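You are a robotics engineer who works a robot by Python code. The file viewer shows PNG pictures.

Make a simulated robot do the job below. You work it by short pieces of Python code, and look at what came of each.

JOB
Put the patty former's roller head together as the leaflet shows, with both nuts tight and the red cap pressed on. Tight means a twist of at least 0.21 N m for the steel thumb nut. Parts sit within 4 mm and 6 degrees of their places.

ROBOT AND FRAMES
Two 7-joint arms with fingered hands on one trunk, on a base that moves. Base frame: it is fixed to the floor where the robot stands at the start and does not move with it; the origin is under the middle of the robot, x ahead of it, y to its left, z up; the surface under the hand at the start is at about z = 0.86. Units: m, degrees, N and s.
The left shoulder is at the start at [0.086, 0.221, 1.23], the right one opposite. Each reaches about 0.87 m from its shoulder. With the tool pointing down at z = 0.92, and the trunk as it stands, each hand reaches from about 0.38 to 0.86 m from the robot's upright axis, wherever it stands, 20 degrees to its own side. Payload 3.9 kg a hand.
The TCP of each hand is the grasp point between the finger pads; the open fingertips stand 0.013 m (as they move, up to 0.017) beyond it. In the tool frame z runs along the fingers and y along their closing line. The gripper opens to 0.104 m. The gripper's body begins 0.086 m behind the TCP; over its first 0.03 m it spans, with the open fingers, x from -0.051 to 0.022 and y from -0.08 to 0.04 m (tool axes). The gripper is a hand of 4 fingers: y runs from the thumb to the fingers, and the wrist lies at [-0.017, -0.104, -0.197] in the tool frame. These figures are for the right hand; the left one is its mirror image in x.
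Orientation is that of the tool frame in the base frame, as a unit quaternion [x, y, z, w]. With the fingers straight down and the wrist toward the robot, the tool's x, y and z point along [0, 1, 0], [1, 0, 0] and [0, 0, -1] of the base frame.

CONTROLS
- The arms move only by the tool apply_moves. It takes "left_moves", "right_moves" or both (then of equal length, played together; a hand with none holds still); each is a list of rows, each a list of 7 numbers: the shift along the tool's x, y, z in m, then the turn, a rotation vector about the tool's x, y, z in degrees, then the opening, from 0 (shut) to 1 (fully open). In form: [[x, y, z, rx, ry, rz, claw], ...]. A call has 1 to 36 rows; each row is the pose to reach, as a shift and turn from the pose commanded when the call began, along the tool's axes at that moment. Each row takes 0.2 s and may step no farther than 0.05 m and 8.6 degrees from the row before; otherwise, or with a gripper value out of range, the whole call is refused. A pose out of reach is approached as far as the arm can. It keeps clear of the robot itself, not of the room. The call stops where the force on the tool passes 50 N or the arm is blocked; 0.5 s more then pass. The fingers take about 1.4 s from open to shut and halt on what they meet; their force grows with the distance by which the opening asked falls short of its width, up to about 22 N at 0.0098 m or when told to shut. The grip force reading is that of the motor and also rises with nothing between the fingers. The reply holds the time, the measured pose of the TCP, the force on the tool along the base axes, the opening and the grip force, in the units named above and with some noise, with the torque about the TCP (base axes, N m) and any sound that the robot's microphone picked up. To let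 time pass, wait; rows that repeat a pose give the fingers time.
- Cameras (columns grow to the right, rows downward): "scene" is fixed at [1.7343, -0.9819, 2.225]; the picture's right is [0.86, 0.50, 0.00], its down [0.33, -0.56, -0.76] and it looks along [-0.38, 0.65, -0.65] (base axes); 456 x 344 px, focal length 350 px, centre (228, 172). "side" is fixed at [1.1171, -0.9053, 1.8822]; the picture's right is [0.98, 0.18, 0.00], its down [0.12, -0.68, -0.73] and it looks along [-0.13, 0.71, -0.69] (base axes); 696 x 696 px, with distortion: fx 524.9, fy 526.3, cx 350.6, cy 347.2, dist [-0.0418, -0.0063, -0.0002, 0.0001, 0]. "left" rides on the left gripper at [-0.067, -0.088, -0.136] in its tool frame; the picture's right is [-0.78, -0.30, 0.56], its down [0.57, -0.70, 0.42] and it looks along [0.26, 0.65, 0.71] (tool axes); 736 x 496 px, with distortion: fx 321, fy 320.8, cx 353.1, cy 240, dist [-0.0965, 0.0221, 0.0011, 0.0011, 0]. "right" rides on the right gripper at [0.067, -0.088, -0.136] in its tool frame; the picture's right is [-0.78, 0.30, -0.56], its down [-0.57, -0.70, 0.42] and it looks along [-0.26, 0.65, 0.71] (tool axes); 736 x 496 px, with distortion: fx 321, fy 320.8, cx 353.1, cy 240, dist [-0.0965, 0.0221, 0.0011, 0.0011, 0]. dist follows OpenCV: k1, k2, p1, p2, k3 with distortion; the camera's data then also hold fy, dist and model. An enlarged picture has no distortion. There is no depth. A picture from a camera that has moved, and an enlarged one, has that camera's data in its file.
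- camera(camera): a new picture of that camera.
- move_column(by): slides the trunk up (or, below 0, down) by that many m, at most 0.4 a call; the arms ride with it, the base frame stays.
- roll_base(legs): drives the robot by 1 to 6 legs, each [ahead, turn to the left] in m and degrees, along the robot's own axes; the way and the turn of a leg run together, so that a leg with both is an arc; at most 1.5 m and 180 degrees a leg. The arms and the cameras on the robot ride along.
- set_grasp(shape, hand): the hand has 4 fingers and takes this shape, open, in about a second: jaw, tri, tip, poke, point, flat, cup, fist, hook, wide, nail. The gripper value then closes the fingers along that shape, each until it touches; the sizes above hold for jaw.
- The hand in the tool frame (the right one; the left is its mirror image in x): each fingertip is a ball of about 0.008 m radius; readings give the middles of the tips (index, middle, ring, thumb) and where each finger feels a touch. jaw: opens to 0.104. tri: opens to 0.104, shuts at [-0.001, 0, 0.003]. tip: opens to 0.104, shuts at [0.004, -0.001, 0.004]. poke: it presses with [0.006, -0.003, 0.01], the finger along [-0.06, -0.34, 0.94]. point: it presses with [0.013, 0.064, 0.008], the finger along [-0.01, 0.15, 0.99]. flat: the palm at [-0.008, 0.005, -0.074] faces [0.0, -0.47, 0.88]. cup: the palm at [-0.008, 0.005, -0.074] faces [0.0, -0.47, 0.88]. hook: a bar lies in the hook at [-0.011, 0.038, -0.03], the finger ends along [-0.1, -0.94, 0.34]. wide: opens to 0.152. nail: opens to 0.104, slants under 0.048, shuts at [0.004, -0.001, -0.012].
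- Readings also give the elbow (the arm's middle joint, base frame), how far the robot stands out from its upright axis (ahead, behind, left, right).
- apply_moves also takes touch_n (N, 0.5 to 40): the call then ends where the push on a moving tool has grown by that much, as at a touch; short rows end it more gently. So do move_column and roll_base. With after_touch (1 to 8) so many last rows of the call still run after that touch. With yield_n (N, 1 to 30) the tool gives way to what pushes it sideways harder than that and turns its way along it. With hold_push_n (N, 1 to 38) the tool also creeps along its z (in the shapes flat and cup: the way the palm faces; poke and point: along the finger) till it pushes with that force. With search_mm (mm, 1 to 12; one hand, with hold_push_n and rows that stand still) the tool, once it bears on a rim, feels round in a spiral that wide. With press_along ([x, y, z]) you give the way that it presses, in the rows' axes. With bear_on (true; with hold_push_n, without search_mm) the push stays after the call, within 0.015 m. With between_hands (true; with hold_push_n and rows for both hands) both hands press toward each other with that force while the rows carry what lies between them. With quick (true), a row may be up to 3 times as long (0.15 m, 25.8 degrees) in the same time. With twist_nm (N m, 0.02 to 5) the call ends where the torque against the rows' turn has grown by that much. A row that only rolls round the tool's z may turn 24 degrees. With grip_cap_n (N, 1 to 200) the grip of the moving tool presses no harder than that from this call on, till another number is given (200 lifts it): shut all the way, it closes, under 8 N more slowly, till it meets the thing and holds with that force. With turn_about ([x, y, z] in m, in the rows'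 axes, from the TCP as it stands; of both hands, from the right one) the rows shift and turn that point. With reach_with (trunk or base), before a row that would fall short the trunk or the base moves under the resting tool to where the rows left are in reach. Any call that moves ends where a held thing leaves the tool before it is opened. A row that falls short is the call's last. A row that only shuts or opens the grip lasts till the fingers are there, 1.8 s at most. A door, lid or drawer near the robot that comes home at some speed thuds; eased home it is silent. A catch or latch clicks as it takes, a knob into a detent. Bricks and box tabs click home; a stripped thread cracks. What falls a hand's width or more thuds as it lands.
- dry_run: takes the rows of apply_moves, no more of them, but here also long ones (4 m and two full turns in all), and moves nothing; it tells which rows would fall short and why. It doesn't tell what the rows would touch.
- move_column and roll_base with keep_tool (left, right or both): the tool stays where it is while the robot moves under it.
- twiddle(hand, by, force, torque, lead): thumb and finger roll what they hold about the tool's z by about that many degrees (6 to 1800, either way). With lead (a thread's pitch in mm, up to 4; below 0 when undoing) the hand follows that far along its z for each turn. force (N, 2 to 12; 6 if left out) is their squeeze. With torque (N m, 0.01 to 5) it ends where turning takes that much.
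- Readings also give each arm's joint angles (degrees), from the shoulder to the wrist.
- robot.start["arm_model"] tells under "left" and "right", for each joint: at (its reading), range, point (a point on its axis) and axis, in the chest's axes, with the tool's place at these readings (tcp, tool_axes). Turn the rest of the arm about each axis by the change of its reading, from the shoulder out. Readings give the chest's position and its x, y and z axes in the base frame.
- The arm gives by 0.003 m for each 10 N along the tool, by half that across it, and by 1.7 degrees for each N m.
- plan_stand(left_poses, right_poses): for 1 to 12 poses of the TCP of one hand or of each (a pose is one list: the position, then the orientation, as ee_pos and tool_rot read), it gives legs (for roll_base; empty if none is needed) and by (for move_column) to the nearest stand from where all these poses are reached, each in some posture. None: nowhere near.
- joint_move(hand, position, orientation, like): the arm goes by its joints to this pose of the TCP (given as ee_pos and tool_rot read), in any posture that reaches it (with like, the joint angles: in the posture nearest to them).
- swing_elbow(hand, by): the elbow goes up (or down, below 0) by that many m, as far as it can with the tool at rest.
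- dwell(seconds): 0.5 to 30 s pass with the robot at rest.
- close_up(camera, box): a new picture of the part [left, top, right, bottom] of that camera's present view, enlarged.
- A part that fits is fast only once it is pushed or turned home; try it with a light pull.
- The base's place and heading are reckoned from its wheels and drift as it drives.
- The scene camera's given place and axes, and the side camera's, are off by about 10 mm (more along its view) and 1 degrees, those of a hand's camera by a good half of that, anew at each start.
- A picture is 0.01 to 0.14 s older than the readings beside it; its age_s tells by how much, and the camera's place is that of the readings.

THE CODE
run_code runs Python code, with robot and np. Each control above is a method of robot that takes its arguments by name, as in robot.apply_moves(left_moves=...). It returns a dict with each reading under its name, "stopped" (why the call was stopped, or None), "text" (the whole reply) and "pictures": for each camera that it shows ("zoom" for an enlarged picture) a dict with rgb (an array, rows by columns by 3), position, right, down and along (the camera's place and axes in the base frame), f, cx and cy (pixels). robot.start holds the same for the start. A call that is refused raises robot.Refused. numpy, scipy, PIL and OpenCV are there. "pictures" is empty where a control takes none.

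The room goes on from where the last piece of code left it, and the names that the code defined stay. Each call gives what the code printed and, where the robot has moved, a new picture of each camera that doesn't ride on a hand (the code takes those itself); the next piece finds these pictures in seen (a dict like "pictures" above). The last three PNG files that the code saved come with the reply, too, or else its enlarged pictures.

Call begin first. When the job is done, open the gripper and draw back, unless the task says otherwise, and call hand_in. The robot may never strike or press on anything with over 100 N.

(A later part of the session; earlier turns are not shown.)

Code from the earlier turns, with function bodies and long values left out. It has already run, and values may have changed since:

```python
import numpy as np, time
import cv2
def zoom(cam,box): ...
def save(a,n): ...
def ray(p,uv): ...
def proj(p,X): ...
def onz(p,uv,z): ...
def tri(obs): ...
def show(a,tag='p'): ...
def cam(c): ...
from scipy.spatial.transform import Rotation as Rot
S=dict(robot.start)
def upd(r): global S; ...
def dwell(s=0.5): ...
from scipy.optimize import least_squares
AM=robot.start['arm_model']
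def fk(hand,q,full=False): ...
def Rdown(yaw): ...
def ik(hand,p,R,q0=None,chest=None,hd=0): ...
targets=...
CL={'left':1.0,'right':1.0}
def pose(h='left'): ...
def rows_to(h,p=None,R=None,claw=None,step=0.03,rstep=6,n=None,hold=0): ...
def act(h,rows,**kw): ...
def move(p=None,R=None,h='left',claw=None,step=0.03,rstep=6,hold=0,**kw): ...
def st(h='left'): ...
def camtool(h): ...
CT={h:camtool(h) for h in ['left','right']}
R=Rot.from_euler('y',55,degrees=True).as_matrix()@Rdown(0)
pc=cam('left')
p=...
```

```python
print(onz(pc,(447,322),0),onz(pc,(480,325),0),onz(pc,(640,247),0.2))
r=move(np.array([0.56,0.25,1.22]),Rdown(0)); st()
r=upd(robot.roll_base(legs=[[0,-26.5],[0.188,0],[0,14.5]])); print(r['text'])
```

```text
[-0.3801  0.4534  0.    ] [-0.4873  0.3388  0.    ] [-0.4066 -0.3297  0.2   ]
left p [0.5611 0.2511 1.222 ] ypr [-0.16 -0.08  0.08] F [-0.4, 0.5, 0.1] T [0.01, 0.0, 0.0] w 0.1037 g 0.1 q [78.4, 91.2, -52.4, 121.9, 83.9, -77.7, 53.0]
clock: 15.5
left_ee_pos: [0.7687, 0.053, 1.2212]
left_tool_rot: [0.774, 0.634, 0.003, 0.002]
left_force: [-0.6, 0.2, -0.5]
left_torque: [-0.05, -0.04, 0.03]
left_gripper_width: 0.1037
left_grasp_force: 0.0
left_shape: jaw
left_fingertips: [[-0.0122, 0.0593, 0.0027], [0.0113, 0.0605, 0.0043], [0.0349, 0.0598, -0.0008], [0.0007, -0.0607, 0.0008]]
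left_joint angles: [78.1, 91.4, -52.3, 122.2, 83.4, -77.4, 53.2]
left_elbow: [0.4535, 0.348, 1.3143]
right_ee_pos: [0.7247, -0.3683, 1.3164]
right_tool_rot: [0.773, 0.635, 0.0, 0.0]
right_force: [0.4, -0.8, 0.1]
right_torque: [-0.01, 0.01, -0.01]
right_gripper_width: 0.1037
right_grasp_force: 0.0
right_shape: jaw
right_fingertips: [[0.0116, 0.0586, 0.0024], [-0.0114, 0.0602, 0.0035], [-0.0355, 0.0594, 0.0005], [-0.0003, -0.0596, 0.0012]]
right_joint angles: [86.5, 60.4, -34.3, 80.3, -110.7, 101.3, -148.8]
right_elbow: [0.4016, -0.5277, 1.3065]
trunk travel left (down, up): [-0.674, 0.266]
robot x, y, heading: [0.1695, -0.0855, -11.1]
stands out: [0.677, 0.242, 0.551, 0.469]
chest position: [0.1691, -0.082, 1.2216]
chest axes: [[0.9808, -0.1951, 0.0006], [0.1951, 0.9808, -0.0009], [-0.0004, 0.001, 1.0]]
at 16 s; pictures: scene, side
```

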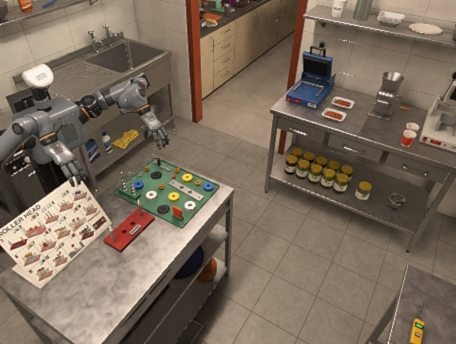

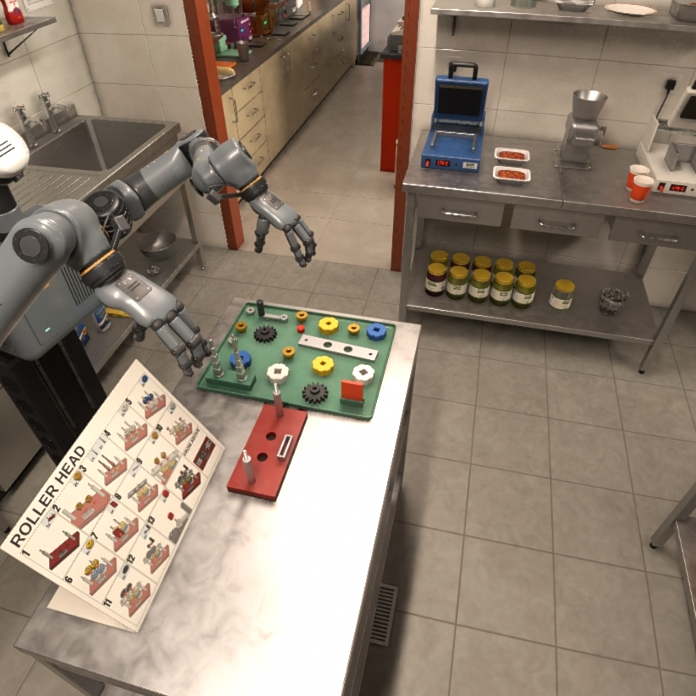

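```python
import pickle
NOM={'left':dict(t=np.array([-0.067,-0.088,-0.136]),R=CT['left'][1]),'right':dict(t=np.array([0.067,-0.088,-0.136]),R=CT['right'][1])}
def Rypr(y,p=0,r=0): return Rot.from_euler('ZYX',[y,p,r],degrees=True).as_matrix()@Rdown(0)
def lookpose(X,R,dist,px=(480,200),h='left'):
    d=np.array([(px[0]-353.1)/321,(px[1]-240)/321,1]);d/=np.linalg.norm(d)
    c=np.array(X)-dist*(R@NOM[h]['R']@d)
    return c-R@NOM[h]['t']
def snap(h='left',box=None):
    p=cam(h) if box is None else zoom(h,box)
    p=dict(p); p['hand']=h; p['tcp'],p['Rt']=pose(h); p['q']=np.array(S[h+'_joint angles']); p['tips']=np.array(S[h+'_fingertips'])
    return p
def reach(p,R,h='left'):
    t=robot.dry_run(**{h+'_moves':rows_to(h,p,R,step=0.08,rstep=12)})['text']; return t.startswith('every row'),t
V=[]
C=np.array([0.80,0.08,0.865])
for (y,pt,rl),d in [((0,30,0),0.36),((45,20,0),0.36),((-45,25,0),0.38)]:
    R=Rypr(y,pt,rl); p=lookpose(C,R,d); ok,t=reach(p,R); print(p,t)
    if ok and p[2]>1.07:
        move(p,R); dwell(); V.append(snap()); st(); show(V[-1]['rgb'])
```

```text
[0.7777 0.1842 1.06  ] every row is in reach
left fingertips at the last pose, as now bent (base frame): [[0.828, 0.172, 1.028], [0.828, 0.195, 1.026], [0.83, 0.219, 1.03], [0.726, 0.184, 1.089]]
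[0.6868 0.1142 1.0531] every row is in reach
left fingertips at the last pose, as now bent (base frame): [[0.734, 0.144, 1.03], [0.718, 0.16, 1.029], [0.702, 0.178, 1.032], [0.647, 0.074, 1.073]]
[0.845  0.1853 1.0769] every row is in reach
left fingertips at the last pose, as now bent (base frame): [[0.874, 0.139, 1.049], [0.89, 0.155, 1.048], [0.909, 0.171, 1.051], [0.807, 0.223, 1.101]]
left p [0.8456 0.1865 1.0788] ypr [-44.91  25.38   0.03] F [-0.5, -0.4, -0.6] T [-0.01, 0.01, -0.02] w 0.1037 g 0.1 q [71.0, 74.6, -58.9, 79.9, 96.1, -85.2, -12.5]
at 18 s; pictures: scene, side, p0004.png
```

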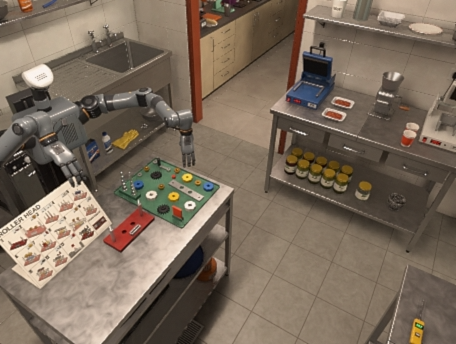

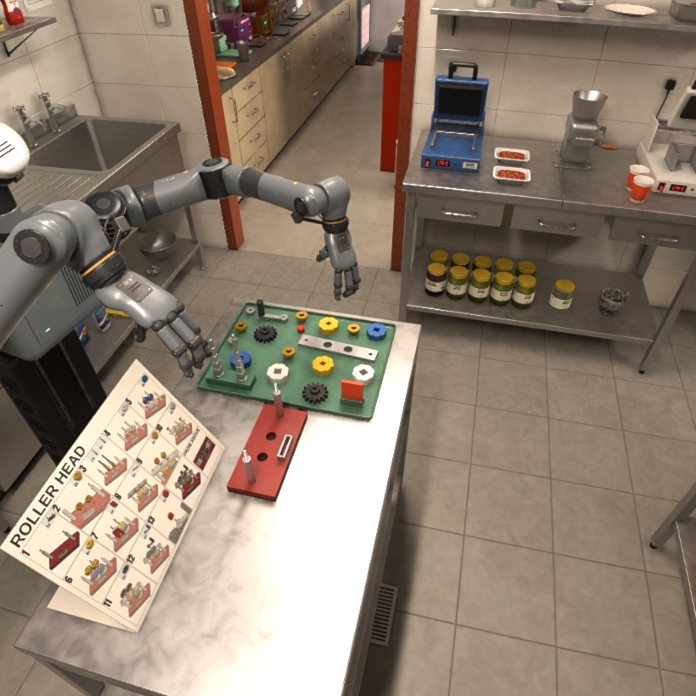

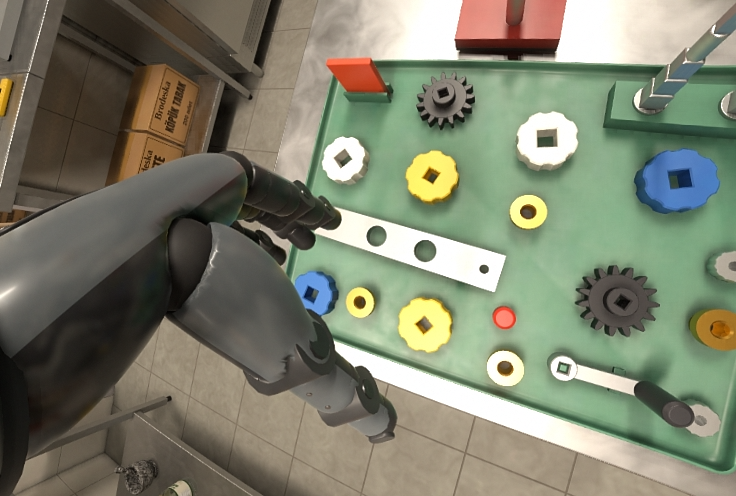

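```python
show(zoom('left',[540,250,736,450])['rgb'])
show(zoom('left',[310,50,600,240])['rgb'])
z=zoom('side',[195,290,311,406]); show(z['rgb'])
```

```text
at 18 s; pictures: p0005.png, p0006.png, p0007.png
```

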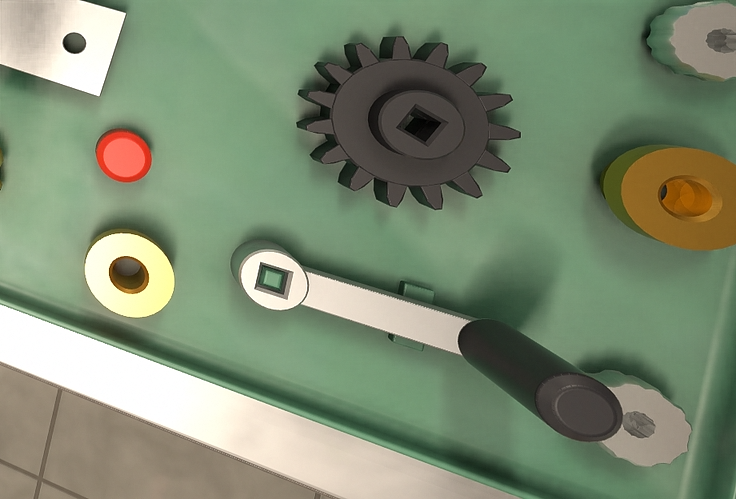

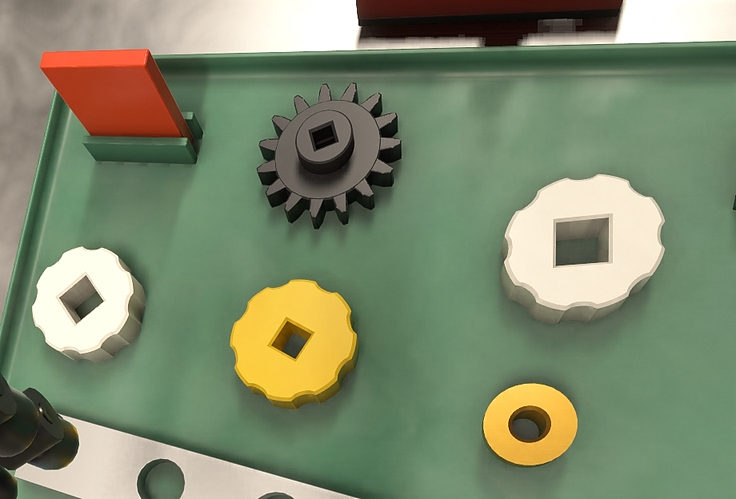

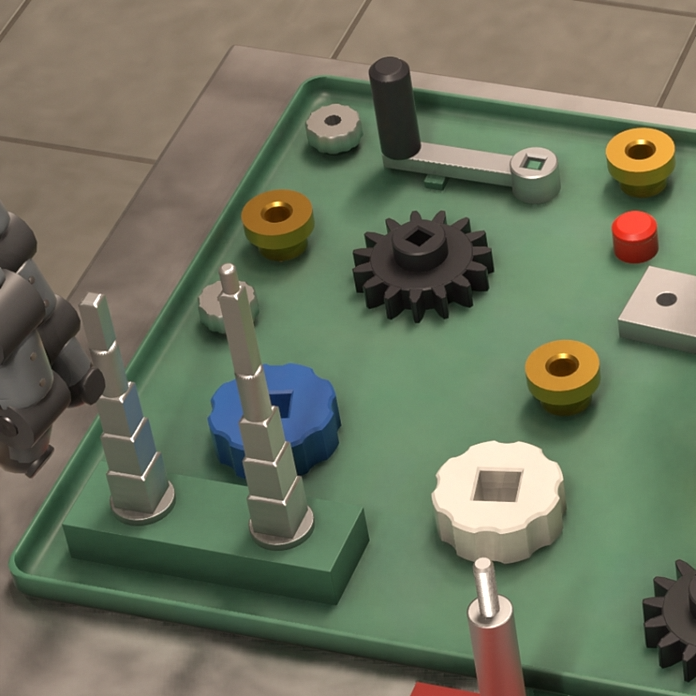

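```python
def ct(v): return v['Rt'].T@(v['position']-v['tcp']), np.degrees(Rot.from_matrix((v['Rt'].T@np.stack([v['right'],v['down'],v['along']],1))@NOM[v['hand']]['R'].T).as_rotvec())
print(ct(V[0]))
C=np.array([0.80,0.13,0.865])
for (y,pt,rl),d,px in [((-45,0,0),0.36,(500,220)),((-10,0,0),0.36,(480,220)),((0,30,0),0.38,(500,200)),((25,0,0),0.38,(500,220)),((45,20,0),0.39,(500,180)),((0,15,-20),0.38,(500,180)),((-20,15,20),0.38,(500,180)),((-75,10,0),0.38,(520,200))]:
    R=Rypr(y,pt,rl); p=lookpose(C,R,d,px); 
    if p[2]<1.08: p[2]=1.08
    ok,t=reach(p,R); print(p,ok or t)
    if ok:
        move(p,R); dwell(); V.append(snap()); st(); print(ct(V[-1]))
def grid(ims,nc=2,s=1):
    ims=[cv2.resize(i,None,fx=s,fy=s,interpolation=cv2.INTER_AREA) for i in ims]
    h=max(i.shape[0] for i in ims);w=max(i.shape[1] for i in ims)
    nr=-(-len(ims)//nc);o=np.zeros((h*nr,w*nc,3),np.uint8)
    for k,i in enumerate(ims): o[k//nc*h:k//nc*h+i.shape[0],k%nc*w:k%nc*w+i.shape[1]]=i
    return o
show(grid([v['rgb'] for v in V[1:]],2,0.7))
```

```text
(array([-0.0674, -0.0879, -0.1363]), array([-0.4519, -0.1318, -0.1024]))
[0.8104 0.2718 1.08  ] True
left p [0.8088 0.2698 1.0778] ypr [-45.08  -0.36  -0.03] F [-0.3, 0.2, 0.4] T [0.03, 0.01, 0.02] w 0.1037 g 0.0 q [51.9, 103.3, -52.3, 94.1, 124.3, -55.1, -33.7]
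(array([-0.0659, -0.0894, -0.1376]), array([-0.1399, -0.0608,  0.0705]))
[0.7144 0.239  1.08  ] True
left p [0.7162 0.24   1.0793] ypr [-10.14   0.07  -0.09] F [-0.3, -0.3, 0.5] T [-0.02, 0.0, 0.01] w 0.1037 g 0.1 q [41.0, 131.3, -52.4, 133.2, 93.4, -31.7, 33.9]
(array([-0.0662, -0.0895, -0.1372]), array([-0.1059, -0.0831,  0.0311]))
[0.7882 0.252  1.08  ] True
left p [0.7872 0.2509 1.0797] ypr [ 0.07 29.9  -0.07] F [0.2, -0.2, -0.5] T [0.02, 0.0, 0.0] w 0.1037 g 0.0 q [54.5, 87.3, -44.8, 92.0, 91.9, -90.2, 29.9]
(array([-0.0672, -0.0881, -0.1383]), array([-0.2205, -0.121 ,  0.0234]))
[0.6602 0.1861 1.08  ] left hand would fall short: row 4 (row 4: joint 2, 4 at its end (1 is at the shoulder); short by 0.018 m and 5.0 degrees; another posture of the arm reaches the last pose; with reach_with the robot looks for a place from which the rows are in reach)
left fingertips at the last pose, as now bent (base frame): [[0.72, 0.201, 1.077], [0.711, 0.222, 1.077], [0.701, 0.244, 1.081], [0.607, 0.161, 1.079]]
[0.6562 0.1778 1.08  ] True
left p [0.6567 0.1778 1.0808] ypr [45.26 19.82  0.06] F [-0.4, -0.2, 0.2] T [-0.02, -0.01, 0.01] w 0.1037 g 0.1 q [45.9, 116.5, -40.7, 138.2, 94.2, -80.0, 99.8]
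(array([-0.0672, -0.0882, -0.1359]), array([-0.0652, -0.0403,  0.3038]))
[0.703 0.313 1.08 ] True
left p [0.7025 0.3134 1.079 ] ypr [ -0.25  14.89 -20.15] F [0.6, -0.2, -0.2] T [0.02, 0.0, 0.0] w 0.1037 g 0.1 q [53.9, 124.9, -64.5, 109.9, 128.7, -51.9, 13.7]
(array([-0.0678, -0.088 , -0.1381]), array([-0.0716, -0.0718,  0.0497]))
[0.7544 0.2193 1.0952] True
left p [0.7556 0.2195 1.0946] ypr [-19.98  15.36  20.08] F [-0.3, 0.3, -0.5] T [-0.01, 0.03, 0.0] w 0.1037 g 0.0 q [53.4, 103.9, -49.6, 123.0, 78.5, -72.2, 22.9]
(array([-0.0671, -0.0891, -0.1361]), array([-0.3206, -0.0288,  0.0511]))
[0.9134 0.2355 1.08  ] True
left p [0.9136 0.2347 1.0817] ypr [-74.99  10.18   0.07] F [0.1, -0.1, 0.6] T [0.0, 0.01, 0.01] w 0.1037 g 0.1 q [79.4, 54.1, -49.0, 28.0, 98.2, -93.8, -71.9]
(array([-0.0687, -0.0876, -0.1364]), array([-0.2211, -0.0598,  0.1405]))
at 37 s; pictures: scene, side, p0008.png
```

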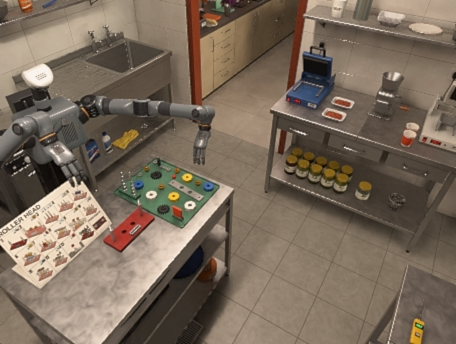

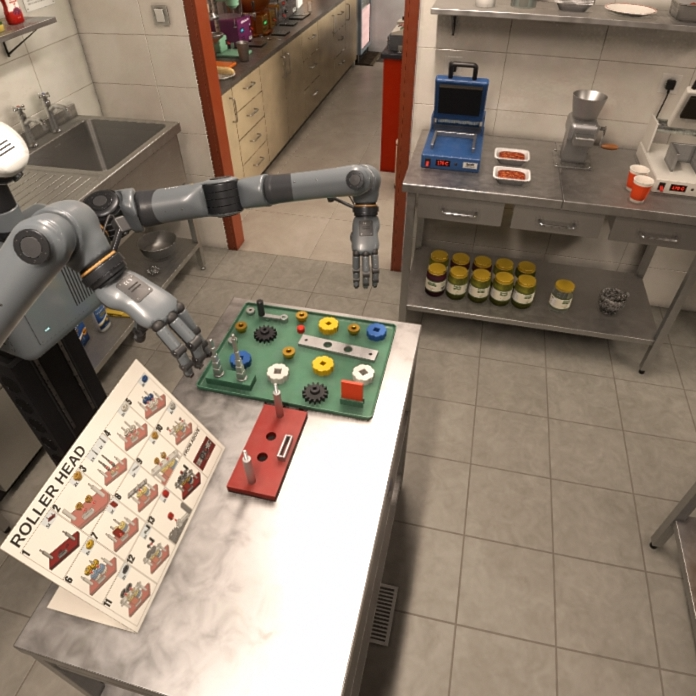

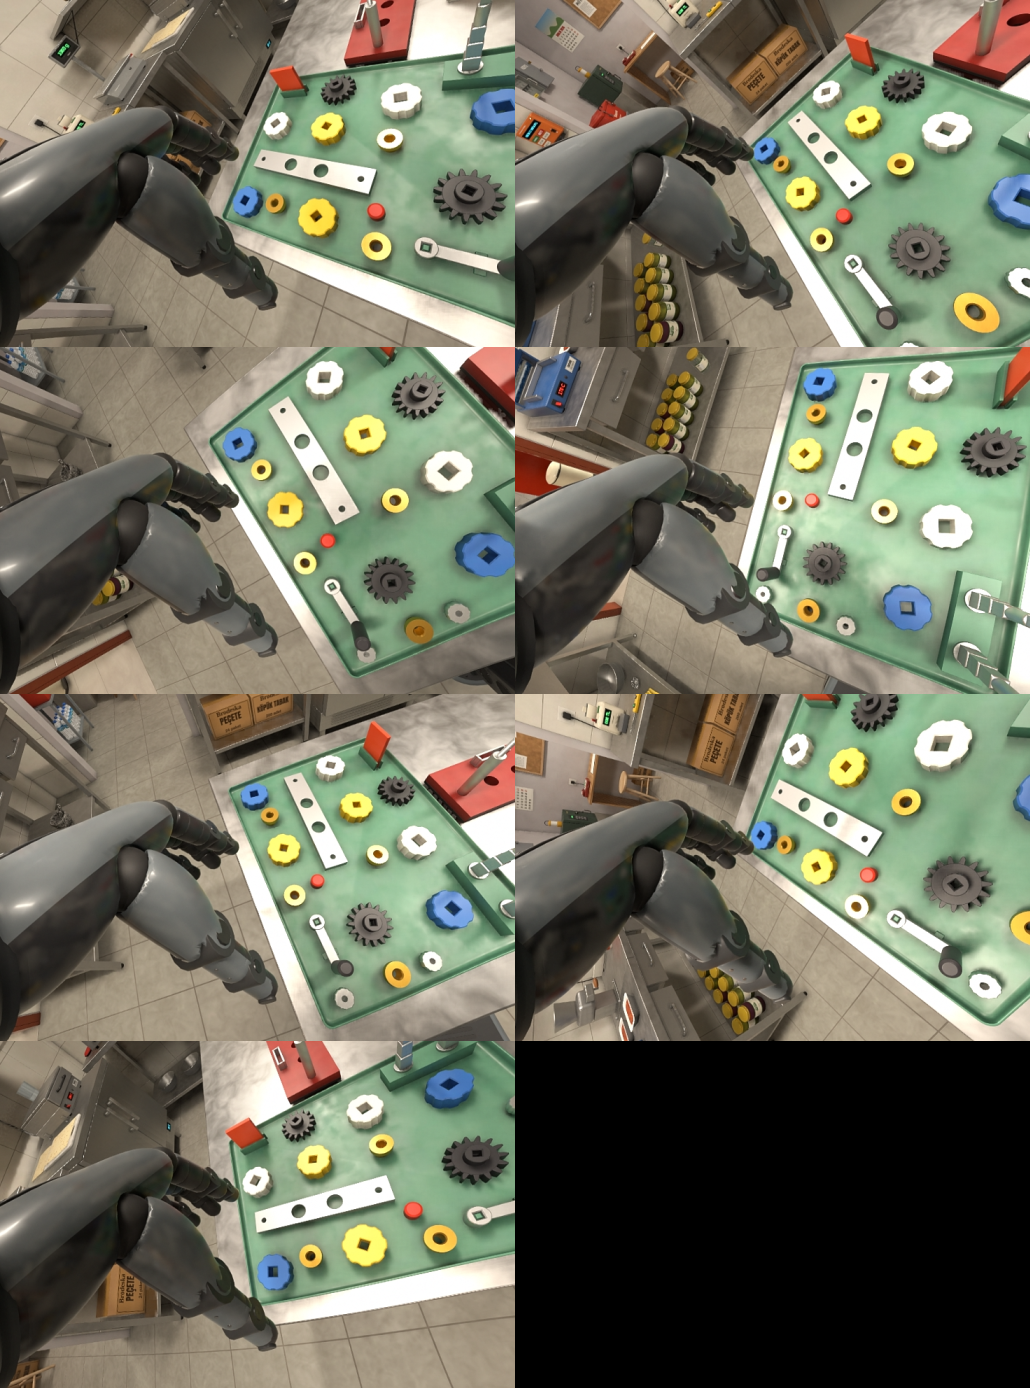

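```python
names=['bushC','bushF','bushL','cap','hn','b1','b2','hf','y1','y2','w1','w2']
raw=[None,
[(389,138),(275,203),(376,245),(376,211),(361,179),(320,170),(291,164),(263,159),(326,126),(316,215),(400,97),(275,124)],
[(900,163),(781,163),(821,239),(843,215),(852,184),(826,156),(811,140),(797,122),(862,120),(800,192),(947,128),(825,93)],
[(395,500),(261,470),(305,563),(328,541),(339,508),(320,472),(302,442),(284,409),(364,434),(285,509),(448,470),(323,377)],
[(884,511),(816,412),(782,500),(811,500),(842,487),(855,449),(864,418),(874,381),(914,445),(804,454),(947,526),(930,378)],
[(377,854),(269,815),(294,895),(317,881),(333,859),(319,827),(307,803),(295,780),(356,805),(283,848),(418,839),(330,765)],
[(906,801),(784,844),(856,906),(868,875),(864,837),(831,819),(806,805),(781,791),(847,766),(818,866),(943,743),(795,748)],
[(382,1144),(310,1256),(440,1238),(413,1210),(378,1190),(334,1202),(299,1211),(263,1220),(313,1159),(364,1245),(365,1108),(256,1181)]]
obs=[]
for j,uv in enumerate([(528,211),(360,302),(505,368),(504,318),(484,269),(425,251),(376,236),None,(432,175),(424,324),(546,136),(343,158)]):
    if uv: obs.append((0,j,np.array(uv,float)))
for i in range(1,8):
    k=i-1
    for j,uv in enumerate(raw[i]): obs.append((i,j,(np.array(uv)-[k%2*515,k//2*347]+0.5)/0.7-0.5))
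def camR(v): 
    M=np.stack([v['right'],v['down'],v['along']],1); u,_,w=np.linalg.svd(M); return u@w
def withpose(v,c,Rc):
    o=dict(v);o['position']=c;o['right'],o['down'],o['along']=Rc.T;return o
RN=np.array([[-0.78,-0.30,0.56],[0.57,-0.70,0.42],[0.26,0.65,0.71]]).T
# mean reported mount
Rm=Rot.from_matrix(np.array([v['Rt'].T@camR(v) for v in V])).mean().as_matrix(); tm=np.mean([ct(v)[0] for v in V],0); print(tm,Rm)
def fixcam(v,m,src='cam'):
    dR=Rot.from_rotvec(m[3:6]).as_matrix()
    if src=='cam': Rc=camR(v); c=np.array(v['position'])
    else: Rc=v['Rt']@Rm; c=v['tcp']+v['Rt']@tm
    return withpose(v,c+Rc@m[:3],Rc@dR)
X0=np.array([tri([(V[i],uv) for i,jj,uv in obs if jj==j]) for j in range(12)])
for src in ['cam','ee']:
    def f(x):
        P=x[6:].reshape(-1,3); cs=[fixcam(v,x[:6],src) for v in V]
        return np.concatenate([proj(cs[i],P[j])[0]-uv for i,j,uv in obs])
    x0=np.r_[np.zeros(6),X0.ravel()]; s=least_squares(f,x0,x_scale=1e-3)
    print(src,f(x0).std(),f(s.x).std(),s.x[:3]*1000,np.degrees(s.x[3:6])); print(s.x[6:].reshape(-1,3))
    if src=='cam': M0=s.x[:6].copy(); X1=s.x[6:].reshape(-1,3).copy()
```

```text
[-0.0672 -0.0885 -0.137 ] [[-0.7756  0.5732  0.2643]
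 [-0.2967 -0.7007  0.6488]
 [ 0.5571  0.4248  0.7136]]
cam 2.400527040645205 1.0731566928957823 [10.9501  5.0594  8.0363] [ 0.3533  0.0565 -1.3577]
[[0.746  0.086  0.8873]
 [0.8963 0.2157 0.8856]
 [0.7368 0.2385 0.8867]
 [0.7467 0.1932 0.8765]
 [0.7759 0.15   0.8743]
 [0.8391 0.1441 0.878 ]
 [0.8961 0.1387 0.8752]
 [0.9624 0.1315 0.8744]
 [0.8473 0.0622 0.8841]
 [0.8216 0.2199 0.8828]
 [0.741  0.0082 0.8839]
 [0.9592 0.0535 0.8827]]
ee 2.311373134882721 1.1049084760454382 [5.232  4.0141 5.4074] [ 0.5381  0.5336 -0.4275]
[[0.7452 0.0869 0.8886]
 [0.8991 0.2153 0.8867]
 [0.7386 0.241  0.8886]
 [0.7477 0.1951 0.8781]
 [0.7764 0.151  0.8755]
 [0.84   0.144  0.8792]
 [0.8974 0.1377 0.8763]
 [0.9639 0.1294 0.8754]
 [0.8469 0.0613 0.8853]
 [0.8238 0.2208 0.8841]
 [0.7388 0.0081 0.8849]
 [0.9592 0.051  0.8839]]
at 37 s; pictures: none, as the robot has not moved
```

```python
R=Rypr(-20,0,0); move(np.array([0.76,0.2,1.02]),R); dwell()
T=[]
def rel(d=(0,0,0),rv=(0,0,0),h='left',n=1,claw=None,hold=0,R0=None,**kw):
    # shift and turn given in base axes, relative to the commanded pose
    if R0 is None: R0=pose(h)[1]
    d=R0.T@np.array(d,float); rv=R0.T@np.array(rv,float); c=CL[h] if claw is None else claw
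    rows=[[*map(float,d*k/n),*map(float,rv*k/n),c] for k in range(1,n+1)]
    return act(h,rows+[rows[-1]]*hold,**kw)
cum=np.zeros(3)
for d in [(0,0,0),(1,0,0),(1,0,0),(1,0,0),(-3,0,0),(0,0.5,0),(0,0.5,0),(0,-1,0),(0,0,10),(0,0,-10),(20,0,0),(-20,0,0)]:
    d=np.array(d)/1000;cum+=d; rel(d); dwell(); v=snap(); z=snap(box=[400,120,584,244]); T.append((cum.copy(),v,z))
    print(cum*1000,(v['tcp']-T[0][1]['tcp']-cum)*1000,(v['position']-T[0][1]['position']-cum)*1000,S['left_tool_rot'],v['along'])
show(T[0][1]['rgb']);show(T[0][2]['rgb'])
g=lambda z:cv2.cvtColor(z['rgb'],cv2.COLOR_RGB2GRAY).astype(np.float32)
for c,v,z in T: print(c*1000,cv2.phaseCorrelate(g(T[0][2]),g(z)),proj(withpose(T[0][2],T[0][2]['position']+c,camR(T[0][2])),onz(T[0][2],(368,248),0.875))-[368,248])
```

```text
[0. 0. 0.] [0. 0. 0.] [0. 0. 0.] [0.819, 0.574, -0.001, 0.004] [ 0.7013  0.0238 -0.7124]
[1. 0. 0.] [-0.6 -0.2  0.8] [-0.2 -0.8 -0.5] [0.819, 0.574, -0.001, 0.004] [ 0.703   0.0228 -0.7108]
[2. 0. 0.] [ 2.3 -0.3  0.2] [ 1.6 -0.9 -0.7] [0.819, 0.574, -0.001, 0.004] [ 0.7031  0.023  -0.7107]
[3. 0. 0.] [ 2.5 -1.1  1.2] [ 0.8 -0.4 -0.4] [0.819, 0.574, -0.001, 0.004] [ 0.7029  0.0222 -0.7111]
[0. 0. 0.] [-0.2 -0.6  0.8] [ 1.7 -0.5  0.4] [0.819, 0.574, -0.001, 0.004] [ 0.7024  0.0233 -0.7114]
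[0.  0.5 0. ] [ 0.  -1.5  0.8] [ 1.6 -1.3  0.2] [0.819, 0.574, -0.001, 0.004] [ 0.7023  0.0233 -0.7115]
[0. 1. 0.] [-0.5 -0.5 -0.3] [ 0.9 -0.7  0.2] [0.819, 0.574, -0.001, 0.004] [ 0.702   0.0243 -0.7117]
[0. 0. 0.] [ 0.1 -1.4 -0.1] [ 0.9 -1.7 -0.9] [0.819, 0.574, -0.001, 0.004] [ 0.7022  0.0229 -0.7117]
[ 0.  0. 10.] [-0.1 -1.   0.8] [-1.5 -1.6  0.7] [0.819, 0.574, 0.0, 0.004] [ 0.7023  0.0219 -0.7116]
[0. 0. 0.] [-0.3 -0.1  1.7] [-0.1 -1.1  1.1] [0.819, 0.574, -0.001, 0.004] [ 0.702   0.0232 -0.7117]
[20.  0.  0.] [-1.5 -0.7  0.7] [-2.  -1.5 -0.7] [0.819, 0.574, -0.001, 0.004] [ 0.7025  0.0232 -0.7114]
[0. 0. 0.] [-0.1 -2.2  1.2] [ 0.4 -2.   1.5] [0.819, 0.574, -0.001, 0.004] [ 0.7024  0.0246 -0.7114]
[0. 0. 0.] ((4.440153134055436e-09, 0.0), 0.9999999879613369) [[0.0336 0.0232]]
[1. 0. 0.] ((3.328539683634858, 3.38904387617697), 0.6274010384114583) [[3.2592 1.2477]]
[2. 0. 0.] ((5.708882461403505, 4.542406438234224), 0.2578717213541667) [[6.499  2.4775]]
[3. 0. 0.] ((11.353417555956128, 5.917119548916702), 0.22797670336914064) [[9.7531 3.7128]]
[0. 0. 0.] ((2.0880804638217683, 1.317936526500091), 0.9619524736328126) [[0.0336 0.0232]]
[0.  0.5 0. ] ((0.7664575910409894, 1.8245688141980736), 0.9893280678710937) [[ 1.2338 -1.4342]]
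[0. 1. 0.] ((1.6490134891270714, -1.4767479611240617), 1.0180532655029297) [[ 2.4342 -2.8917]]
[0. 0. 0.] ((-2.5686640331325634, 1.4722406425711938), 0.8442201543375651) [[0.0336 0.0232]]
[ 0.  0. 10.] ((10.370592518044305, 21.598126448224463), 0.22439142451985677) [[ 8.4648 20.7969]]
[0. 0. 0.] ((0.7520746225204675, 0.7496007868309675), 0.9458508369140625) [[0.0336 0.0232]]
[20.  0.  0.] ((37.65598477284658, 19.563540175955808), 0.048762986979166666) [[67.3618 25.5817]]
[0. 0. 0.] ((-3.350260298582441, 7.171503801893579), 0.6531150882161458) [[0.0336 0.0232]]
at 53 s; pictures: scene, side, p0009.png, p0010.png
```

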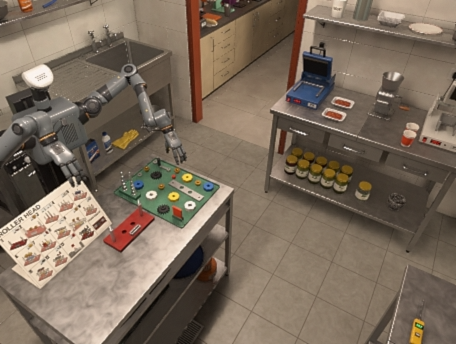

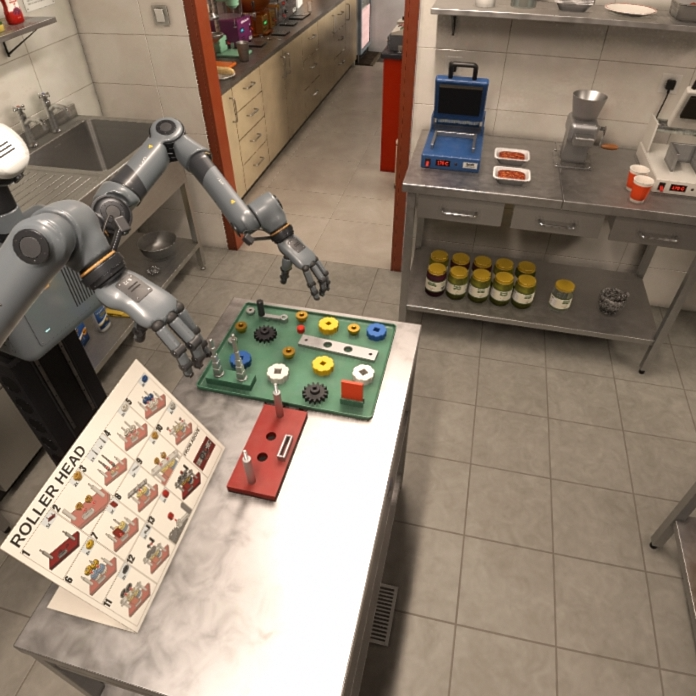

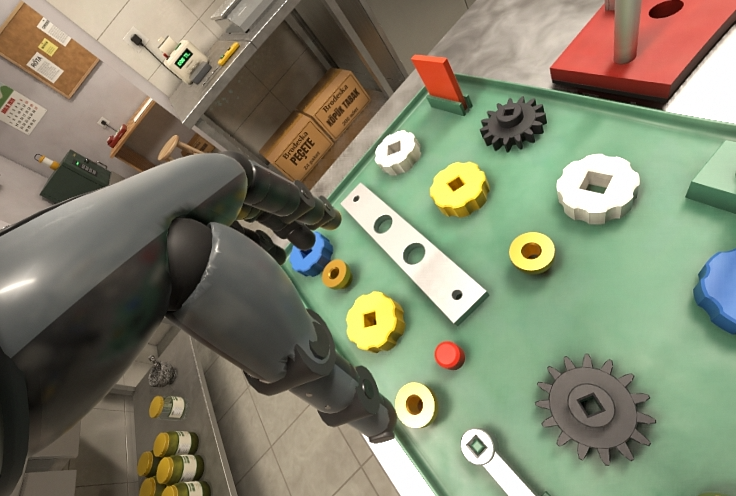

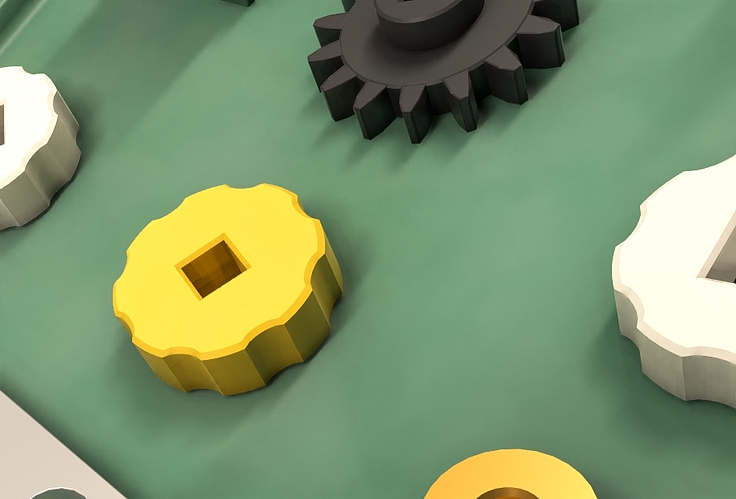

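```python
p=np.array([0.58,-0.62,1.30]);R=Rdown(-35)
print(reach(p,R,'right'))
move(p,R,h='right'); st('right')
move(np.array([0.78,0.1,1.10]))
VB=[]
Cb=np.array([0.79,-0.225,0.89])
for (y,pt,rl),d,px in [((-30,0,0),0.36,(500,200)),((-60,10,0),0.36,(520,220)),((0,15,0),0.38,(500,180)),((-30,35,0),0.38,(520,200)),((-30,15,25),0.40,(520,200))]:
    R=Rypr(y,pt,rl); p=lookpose(Cb,R,d,px)
    if p[2]<1.085: p[2]=1.085
    ok,t=reach(p,R); print(p,ok or t)
    if ok:
        move(p,R); dwell(); VB.append(snap()); st()
show(grid([v['rgb'] for v in VB],2,1))
```

```text
(True, 'every row is in reach\nright fingertips at the last pose, as now bent (base frame): [[0.636, -0.645, 1.297], [0.623, -0.664, 1.296], [0.609, -0.684, 1.3], [0.531, -0.586, 1.299]]')
right p [ 0.5768 -0.6225  1.2978] ypr [-34.82   0.15   0.21] F [1.2, -0.8, 0.2] T [-0.02, 0.0, 0.01] w 0.1037 g 0.0 q [53.2, 107.5, -21.9, 87.7, -89.1, 87.8, -153.4]
[ 0.7575 -0.0687  1.085 ] True
left p [ 0.7554 -0.0713  1.0858] ypr [-30.     0.2    0.11] F [-0.4, -0.4, -0.4] T [0.02, -0.02, -0.05] w 0.1037 g 0.1 q [62.1, 70.3, -52.8, 124.2, 63.3, -70.6, 51.1]
[ 0.8704 -0.12    1.085 ] True
left p [ 0.8715 -0.1171  1.0876] ypr [-60.14   9.8   -0.24] F [-0.6, 0.9, -0.6] T [-0.02, -0.02, 0.01] w 0.1037 g 0.2 q [78.1, 43.6, -55.3, 73.5, 85.9, -75.6, -5.2]
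[ 0.7074 -0.0913  1.0858] True
left p [ 0.7058 -0.0913  1.0853] ypr [-0.1  14.63  0.48] F [0.1, 0.2, 0.7] T [0.0, 0.01, 0.01] w 0.1037 g 0.0 q [72.8, 61.0, -58.6, 122.5, 71.6, -95.0, 85.2]
[ 0.8743 -0.1156  1.1009] left hand would fall short: row 3 (row 3: the arm is stretched; short by 0.007 m and 1.0 degrees; no clear posture reaches the last pose from here; it does with the base 0.1 m ahead and 0.0 to the left; it does with the tool turned by [-7.0, -13.0, 0.0] degrees about the base axes; with reach_with the robot looks for a place from which the rows are in reach)
left fingertips at the last pose, as now bent (base frame): [[0.909, -0.149, 1.061], [0.921, -0.129, 1.06], [0.935, -0.109, 1.063], [0.832, -0.09, 1.132]]
[ 0.7682 -0.1629  1.1525] True
left p [ 0.7692 -0.1623  1.1501] ypr [-29.79  15.33  24.69] F [0.4, 0.4, 0.7] T [0.03, -0.02, 0.03] w 0.1037 g 0.1 q [91.6, 40.2, -68.0, 95.8, 67.7, -98.5, 41.4]
at 67 s; pictures: scene, side, p0011.png
```

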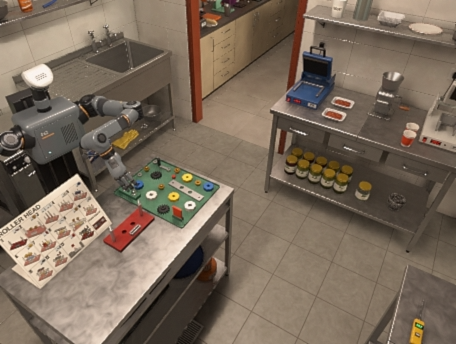

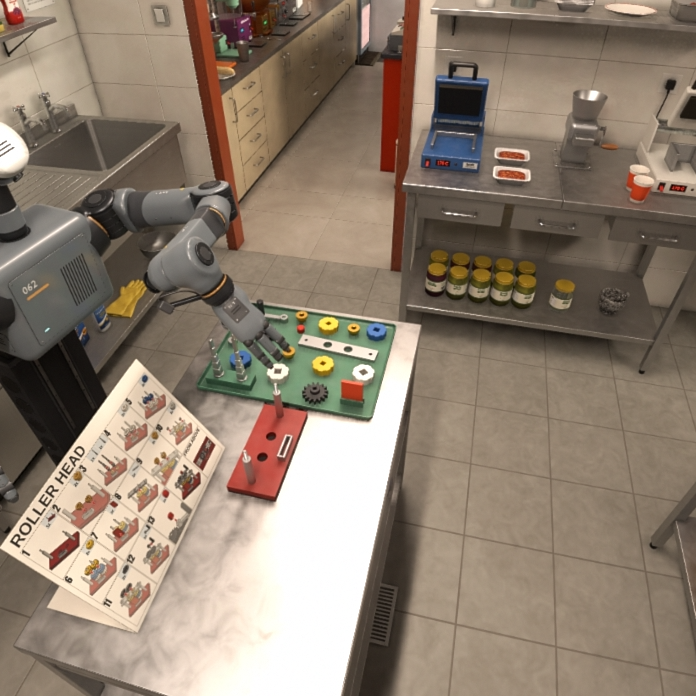

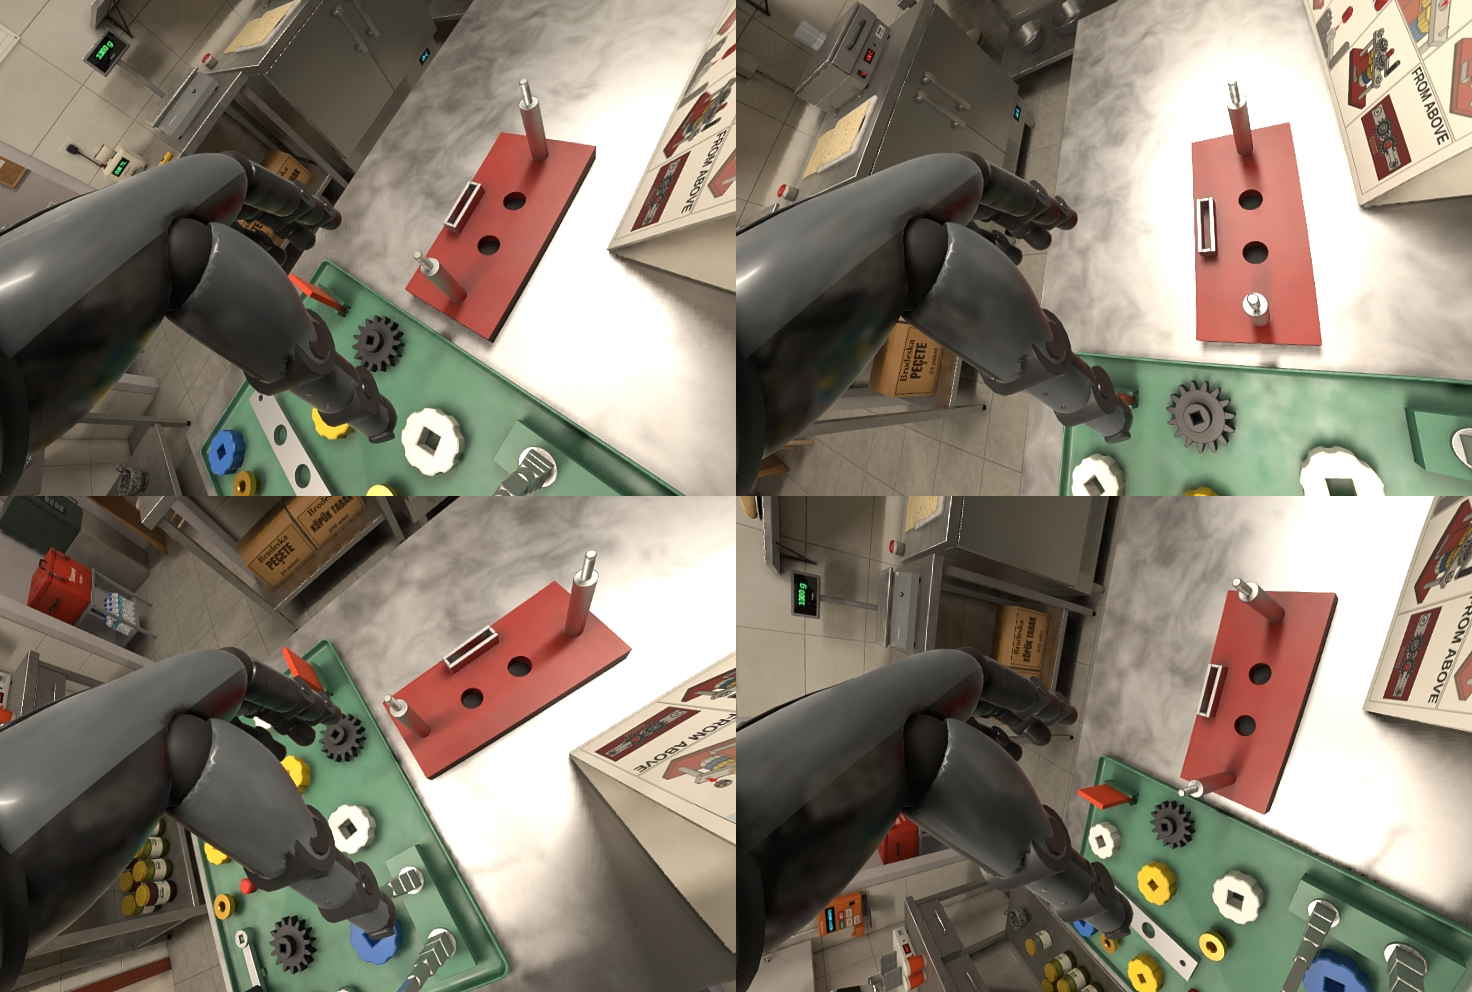

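```python
move(np.array([0.78,0.1,1.12]),Rdown(-20))
VC=[]
for p,(y,pt,rl) in [((0.80,0.2,1.25),(-20,20,0)),((0.84,0.17,0.96),(-20,0,0)),((0.84,0.17,0.95),(25,0,0)),((0.84,0.17,0.95),(-70,0,0)),((0.78,0.21,0.95),(-45,0,0))]:
    R=Rypr(y,pt,rl);p=np.array(p)
    ok,t=reach(p,R); print(p,ok or t)
    if ok:
        move(p,R); dwell(); VC.append(snap()); st()
move(np.array([0.78,0.2,1.08]),Rdown(-20))
show(grid([v['rgb'] for v in VC],2,1))
```

```text
[0.8  0.2  1.25] True
left p [0.7952 0.2    1.2514] ypr [-20.13  20.32  -0.13] F [0.3, 0.0, 0.5] T [0.02, -0.02, 0.0] w 0.1037 g 0.0 q [78.4, 84.5, -45.8, 87.1, 96.7, -100.8, 15.0]
[0.84 0.17 0.96] True
left p [0.8481 0.1715 0.9616] ypr [-19.79  -0.07   0.09] F [0.6, 0.3, -0.1] T [0.03, 0.02, 0.0] w 0.1038 g 0.1 q [46.7, 88.3, -60.6, 105.4, 70.3, -39.4, 31.1]
[0.84 0.17 0.95] True
left p [0.838  0.1677 0.9476] ypr [24.81 -0.06 -0.1 ] F [-1.1, 0.5, 0.3] T [0.02, -0.01, -0.01] w 0.1038 g 0.0 q [43.9, 80.1, -59.1, 109.7, 42.4, -69.2, 88.4]
[0.84 0.17 0.95] True
left p [0.8406 0.1722 0.9495] ypr [-69.96  -0.15   0.21] F [0.0, -0.3, 0.7] T [0.05, -0.02, 0.02] w 0.1038 g 0.1 q [48.2, 77.5, -50.3, 82.0, 116.6, -59.9, -54.1]
[0.78 0.21 0.95] True
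left p [0.7785 0.2081 0.9501] ypr [-45.33   0.21   0.09] F [0.6, 0.6, 1.1] T [0.01, -0.03, 0.0] w 0.1038 g 0.0 q [37.5, 99.5, -53.2, 108.2, 109.7, -35.5, -22.5]
at 85 s; pictures: scene, side, p0012.png
```

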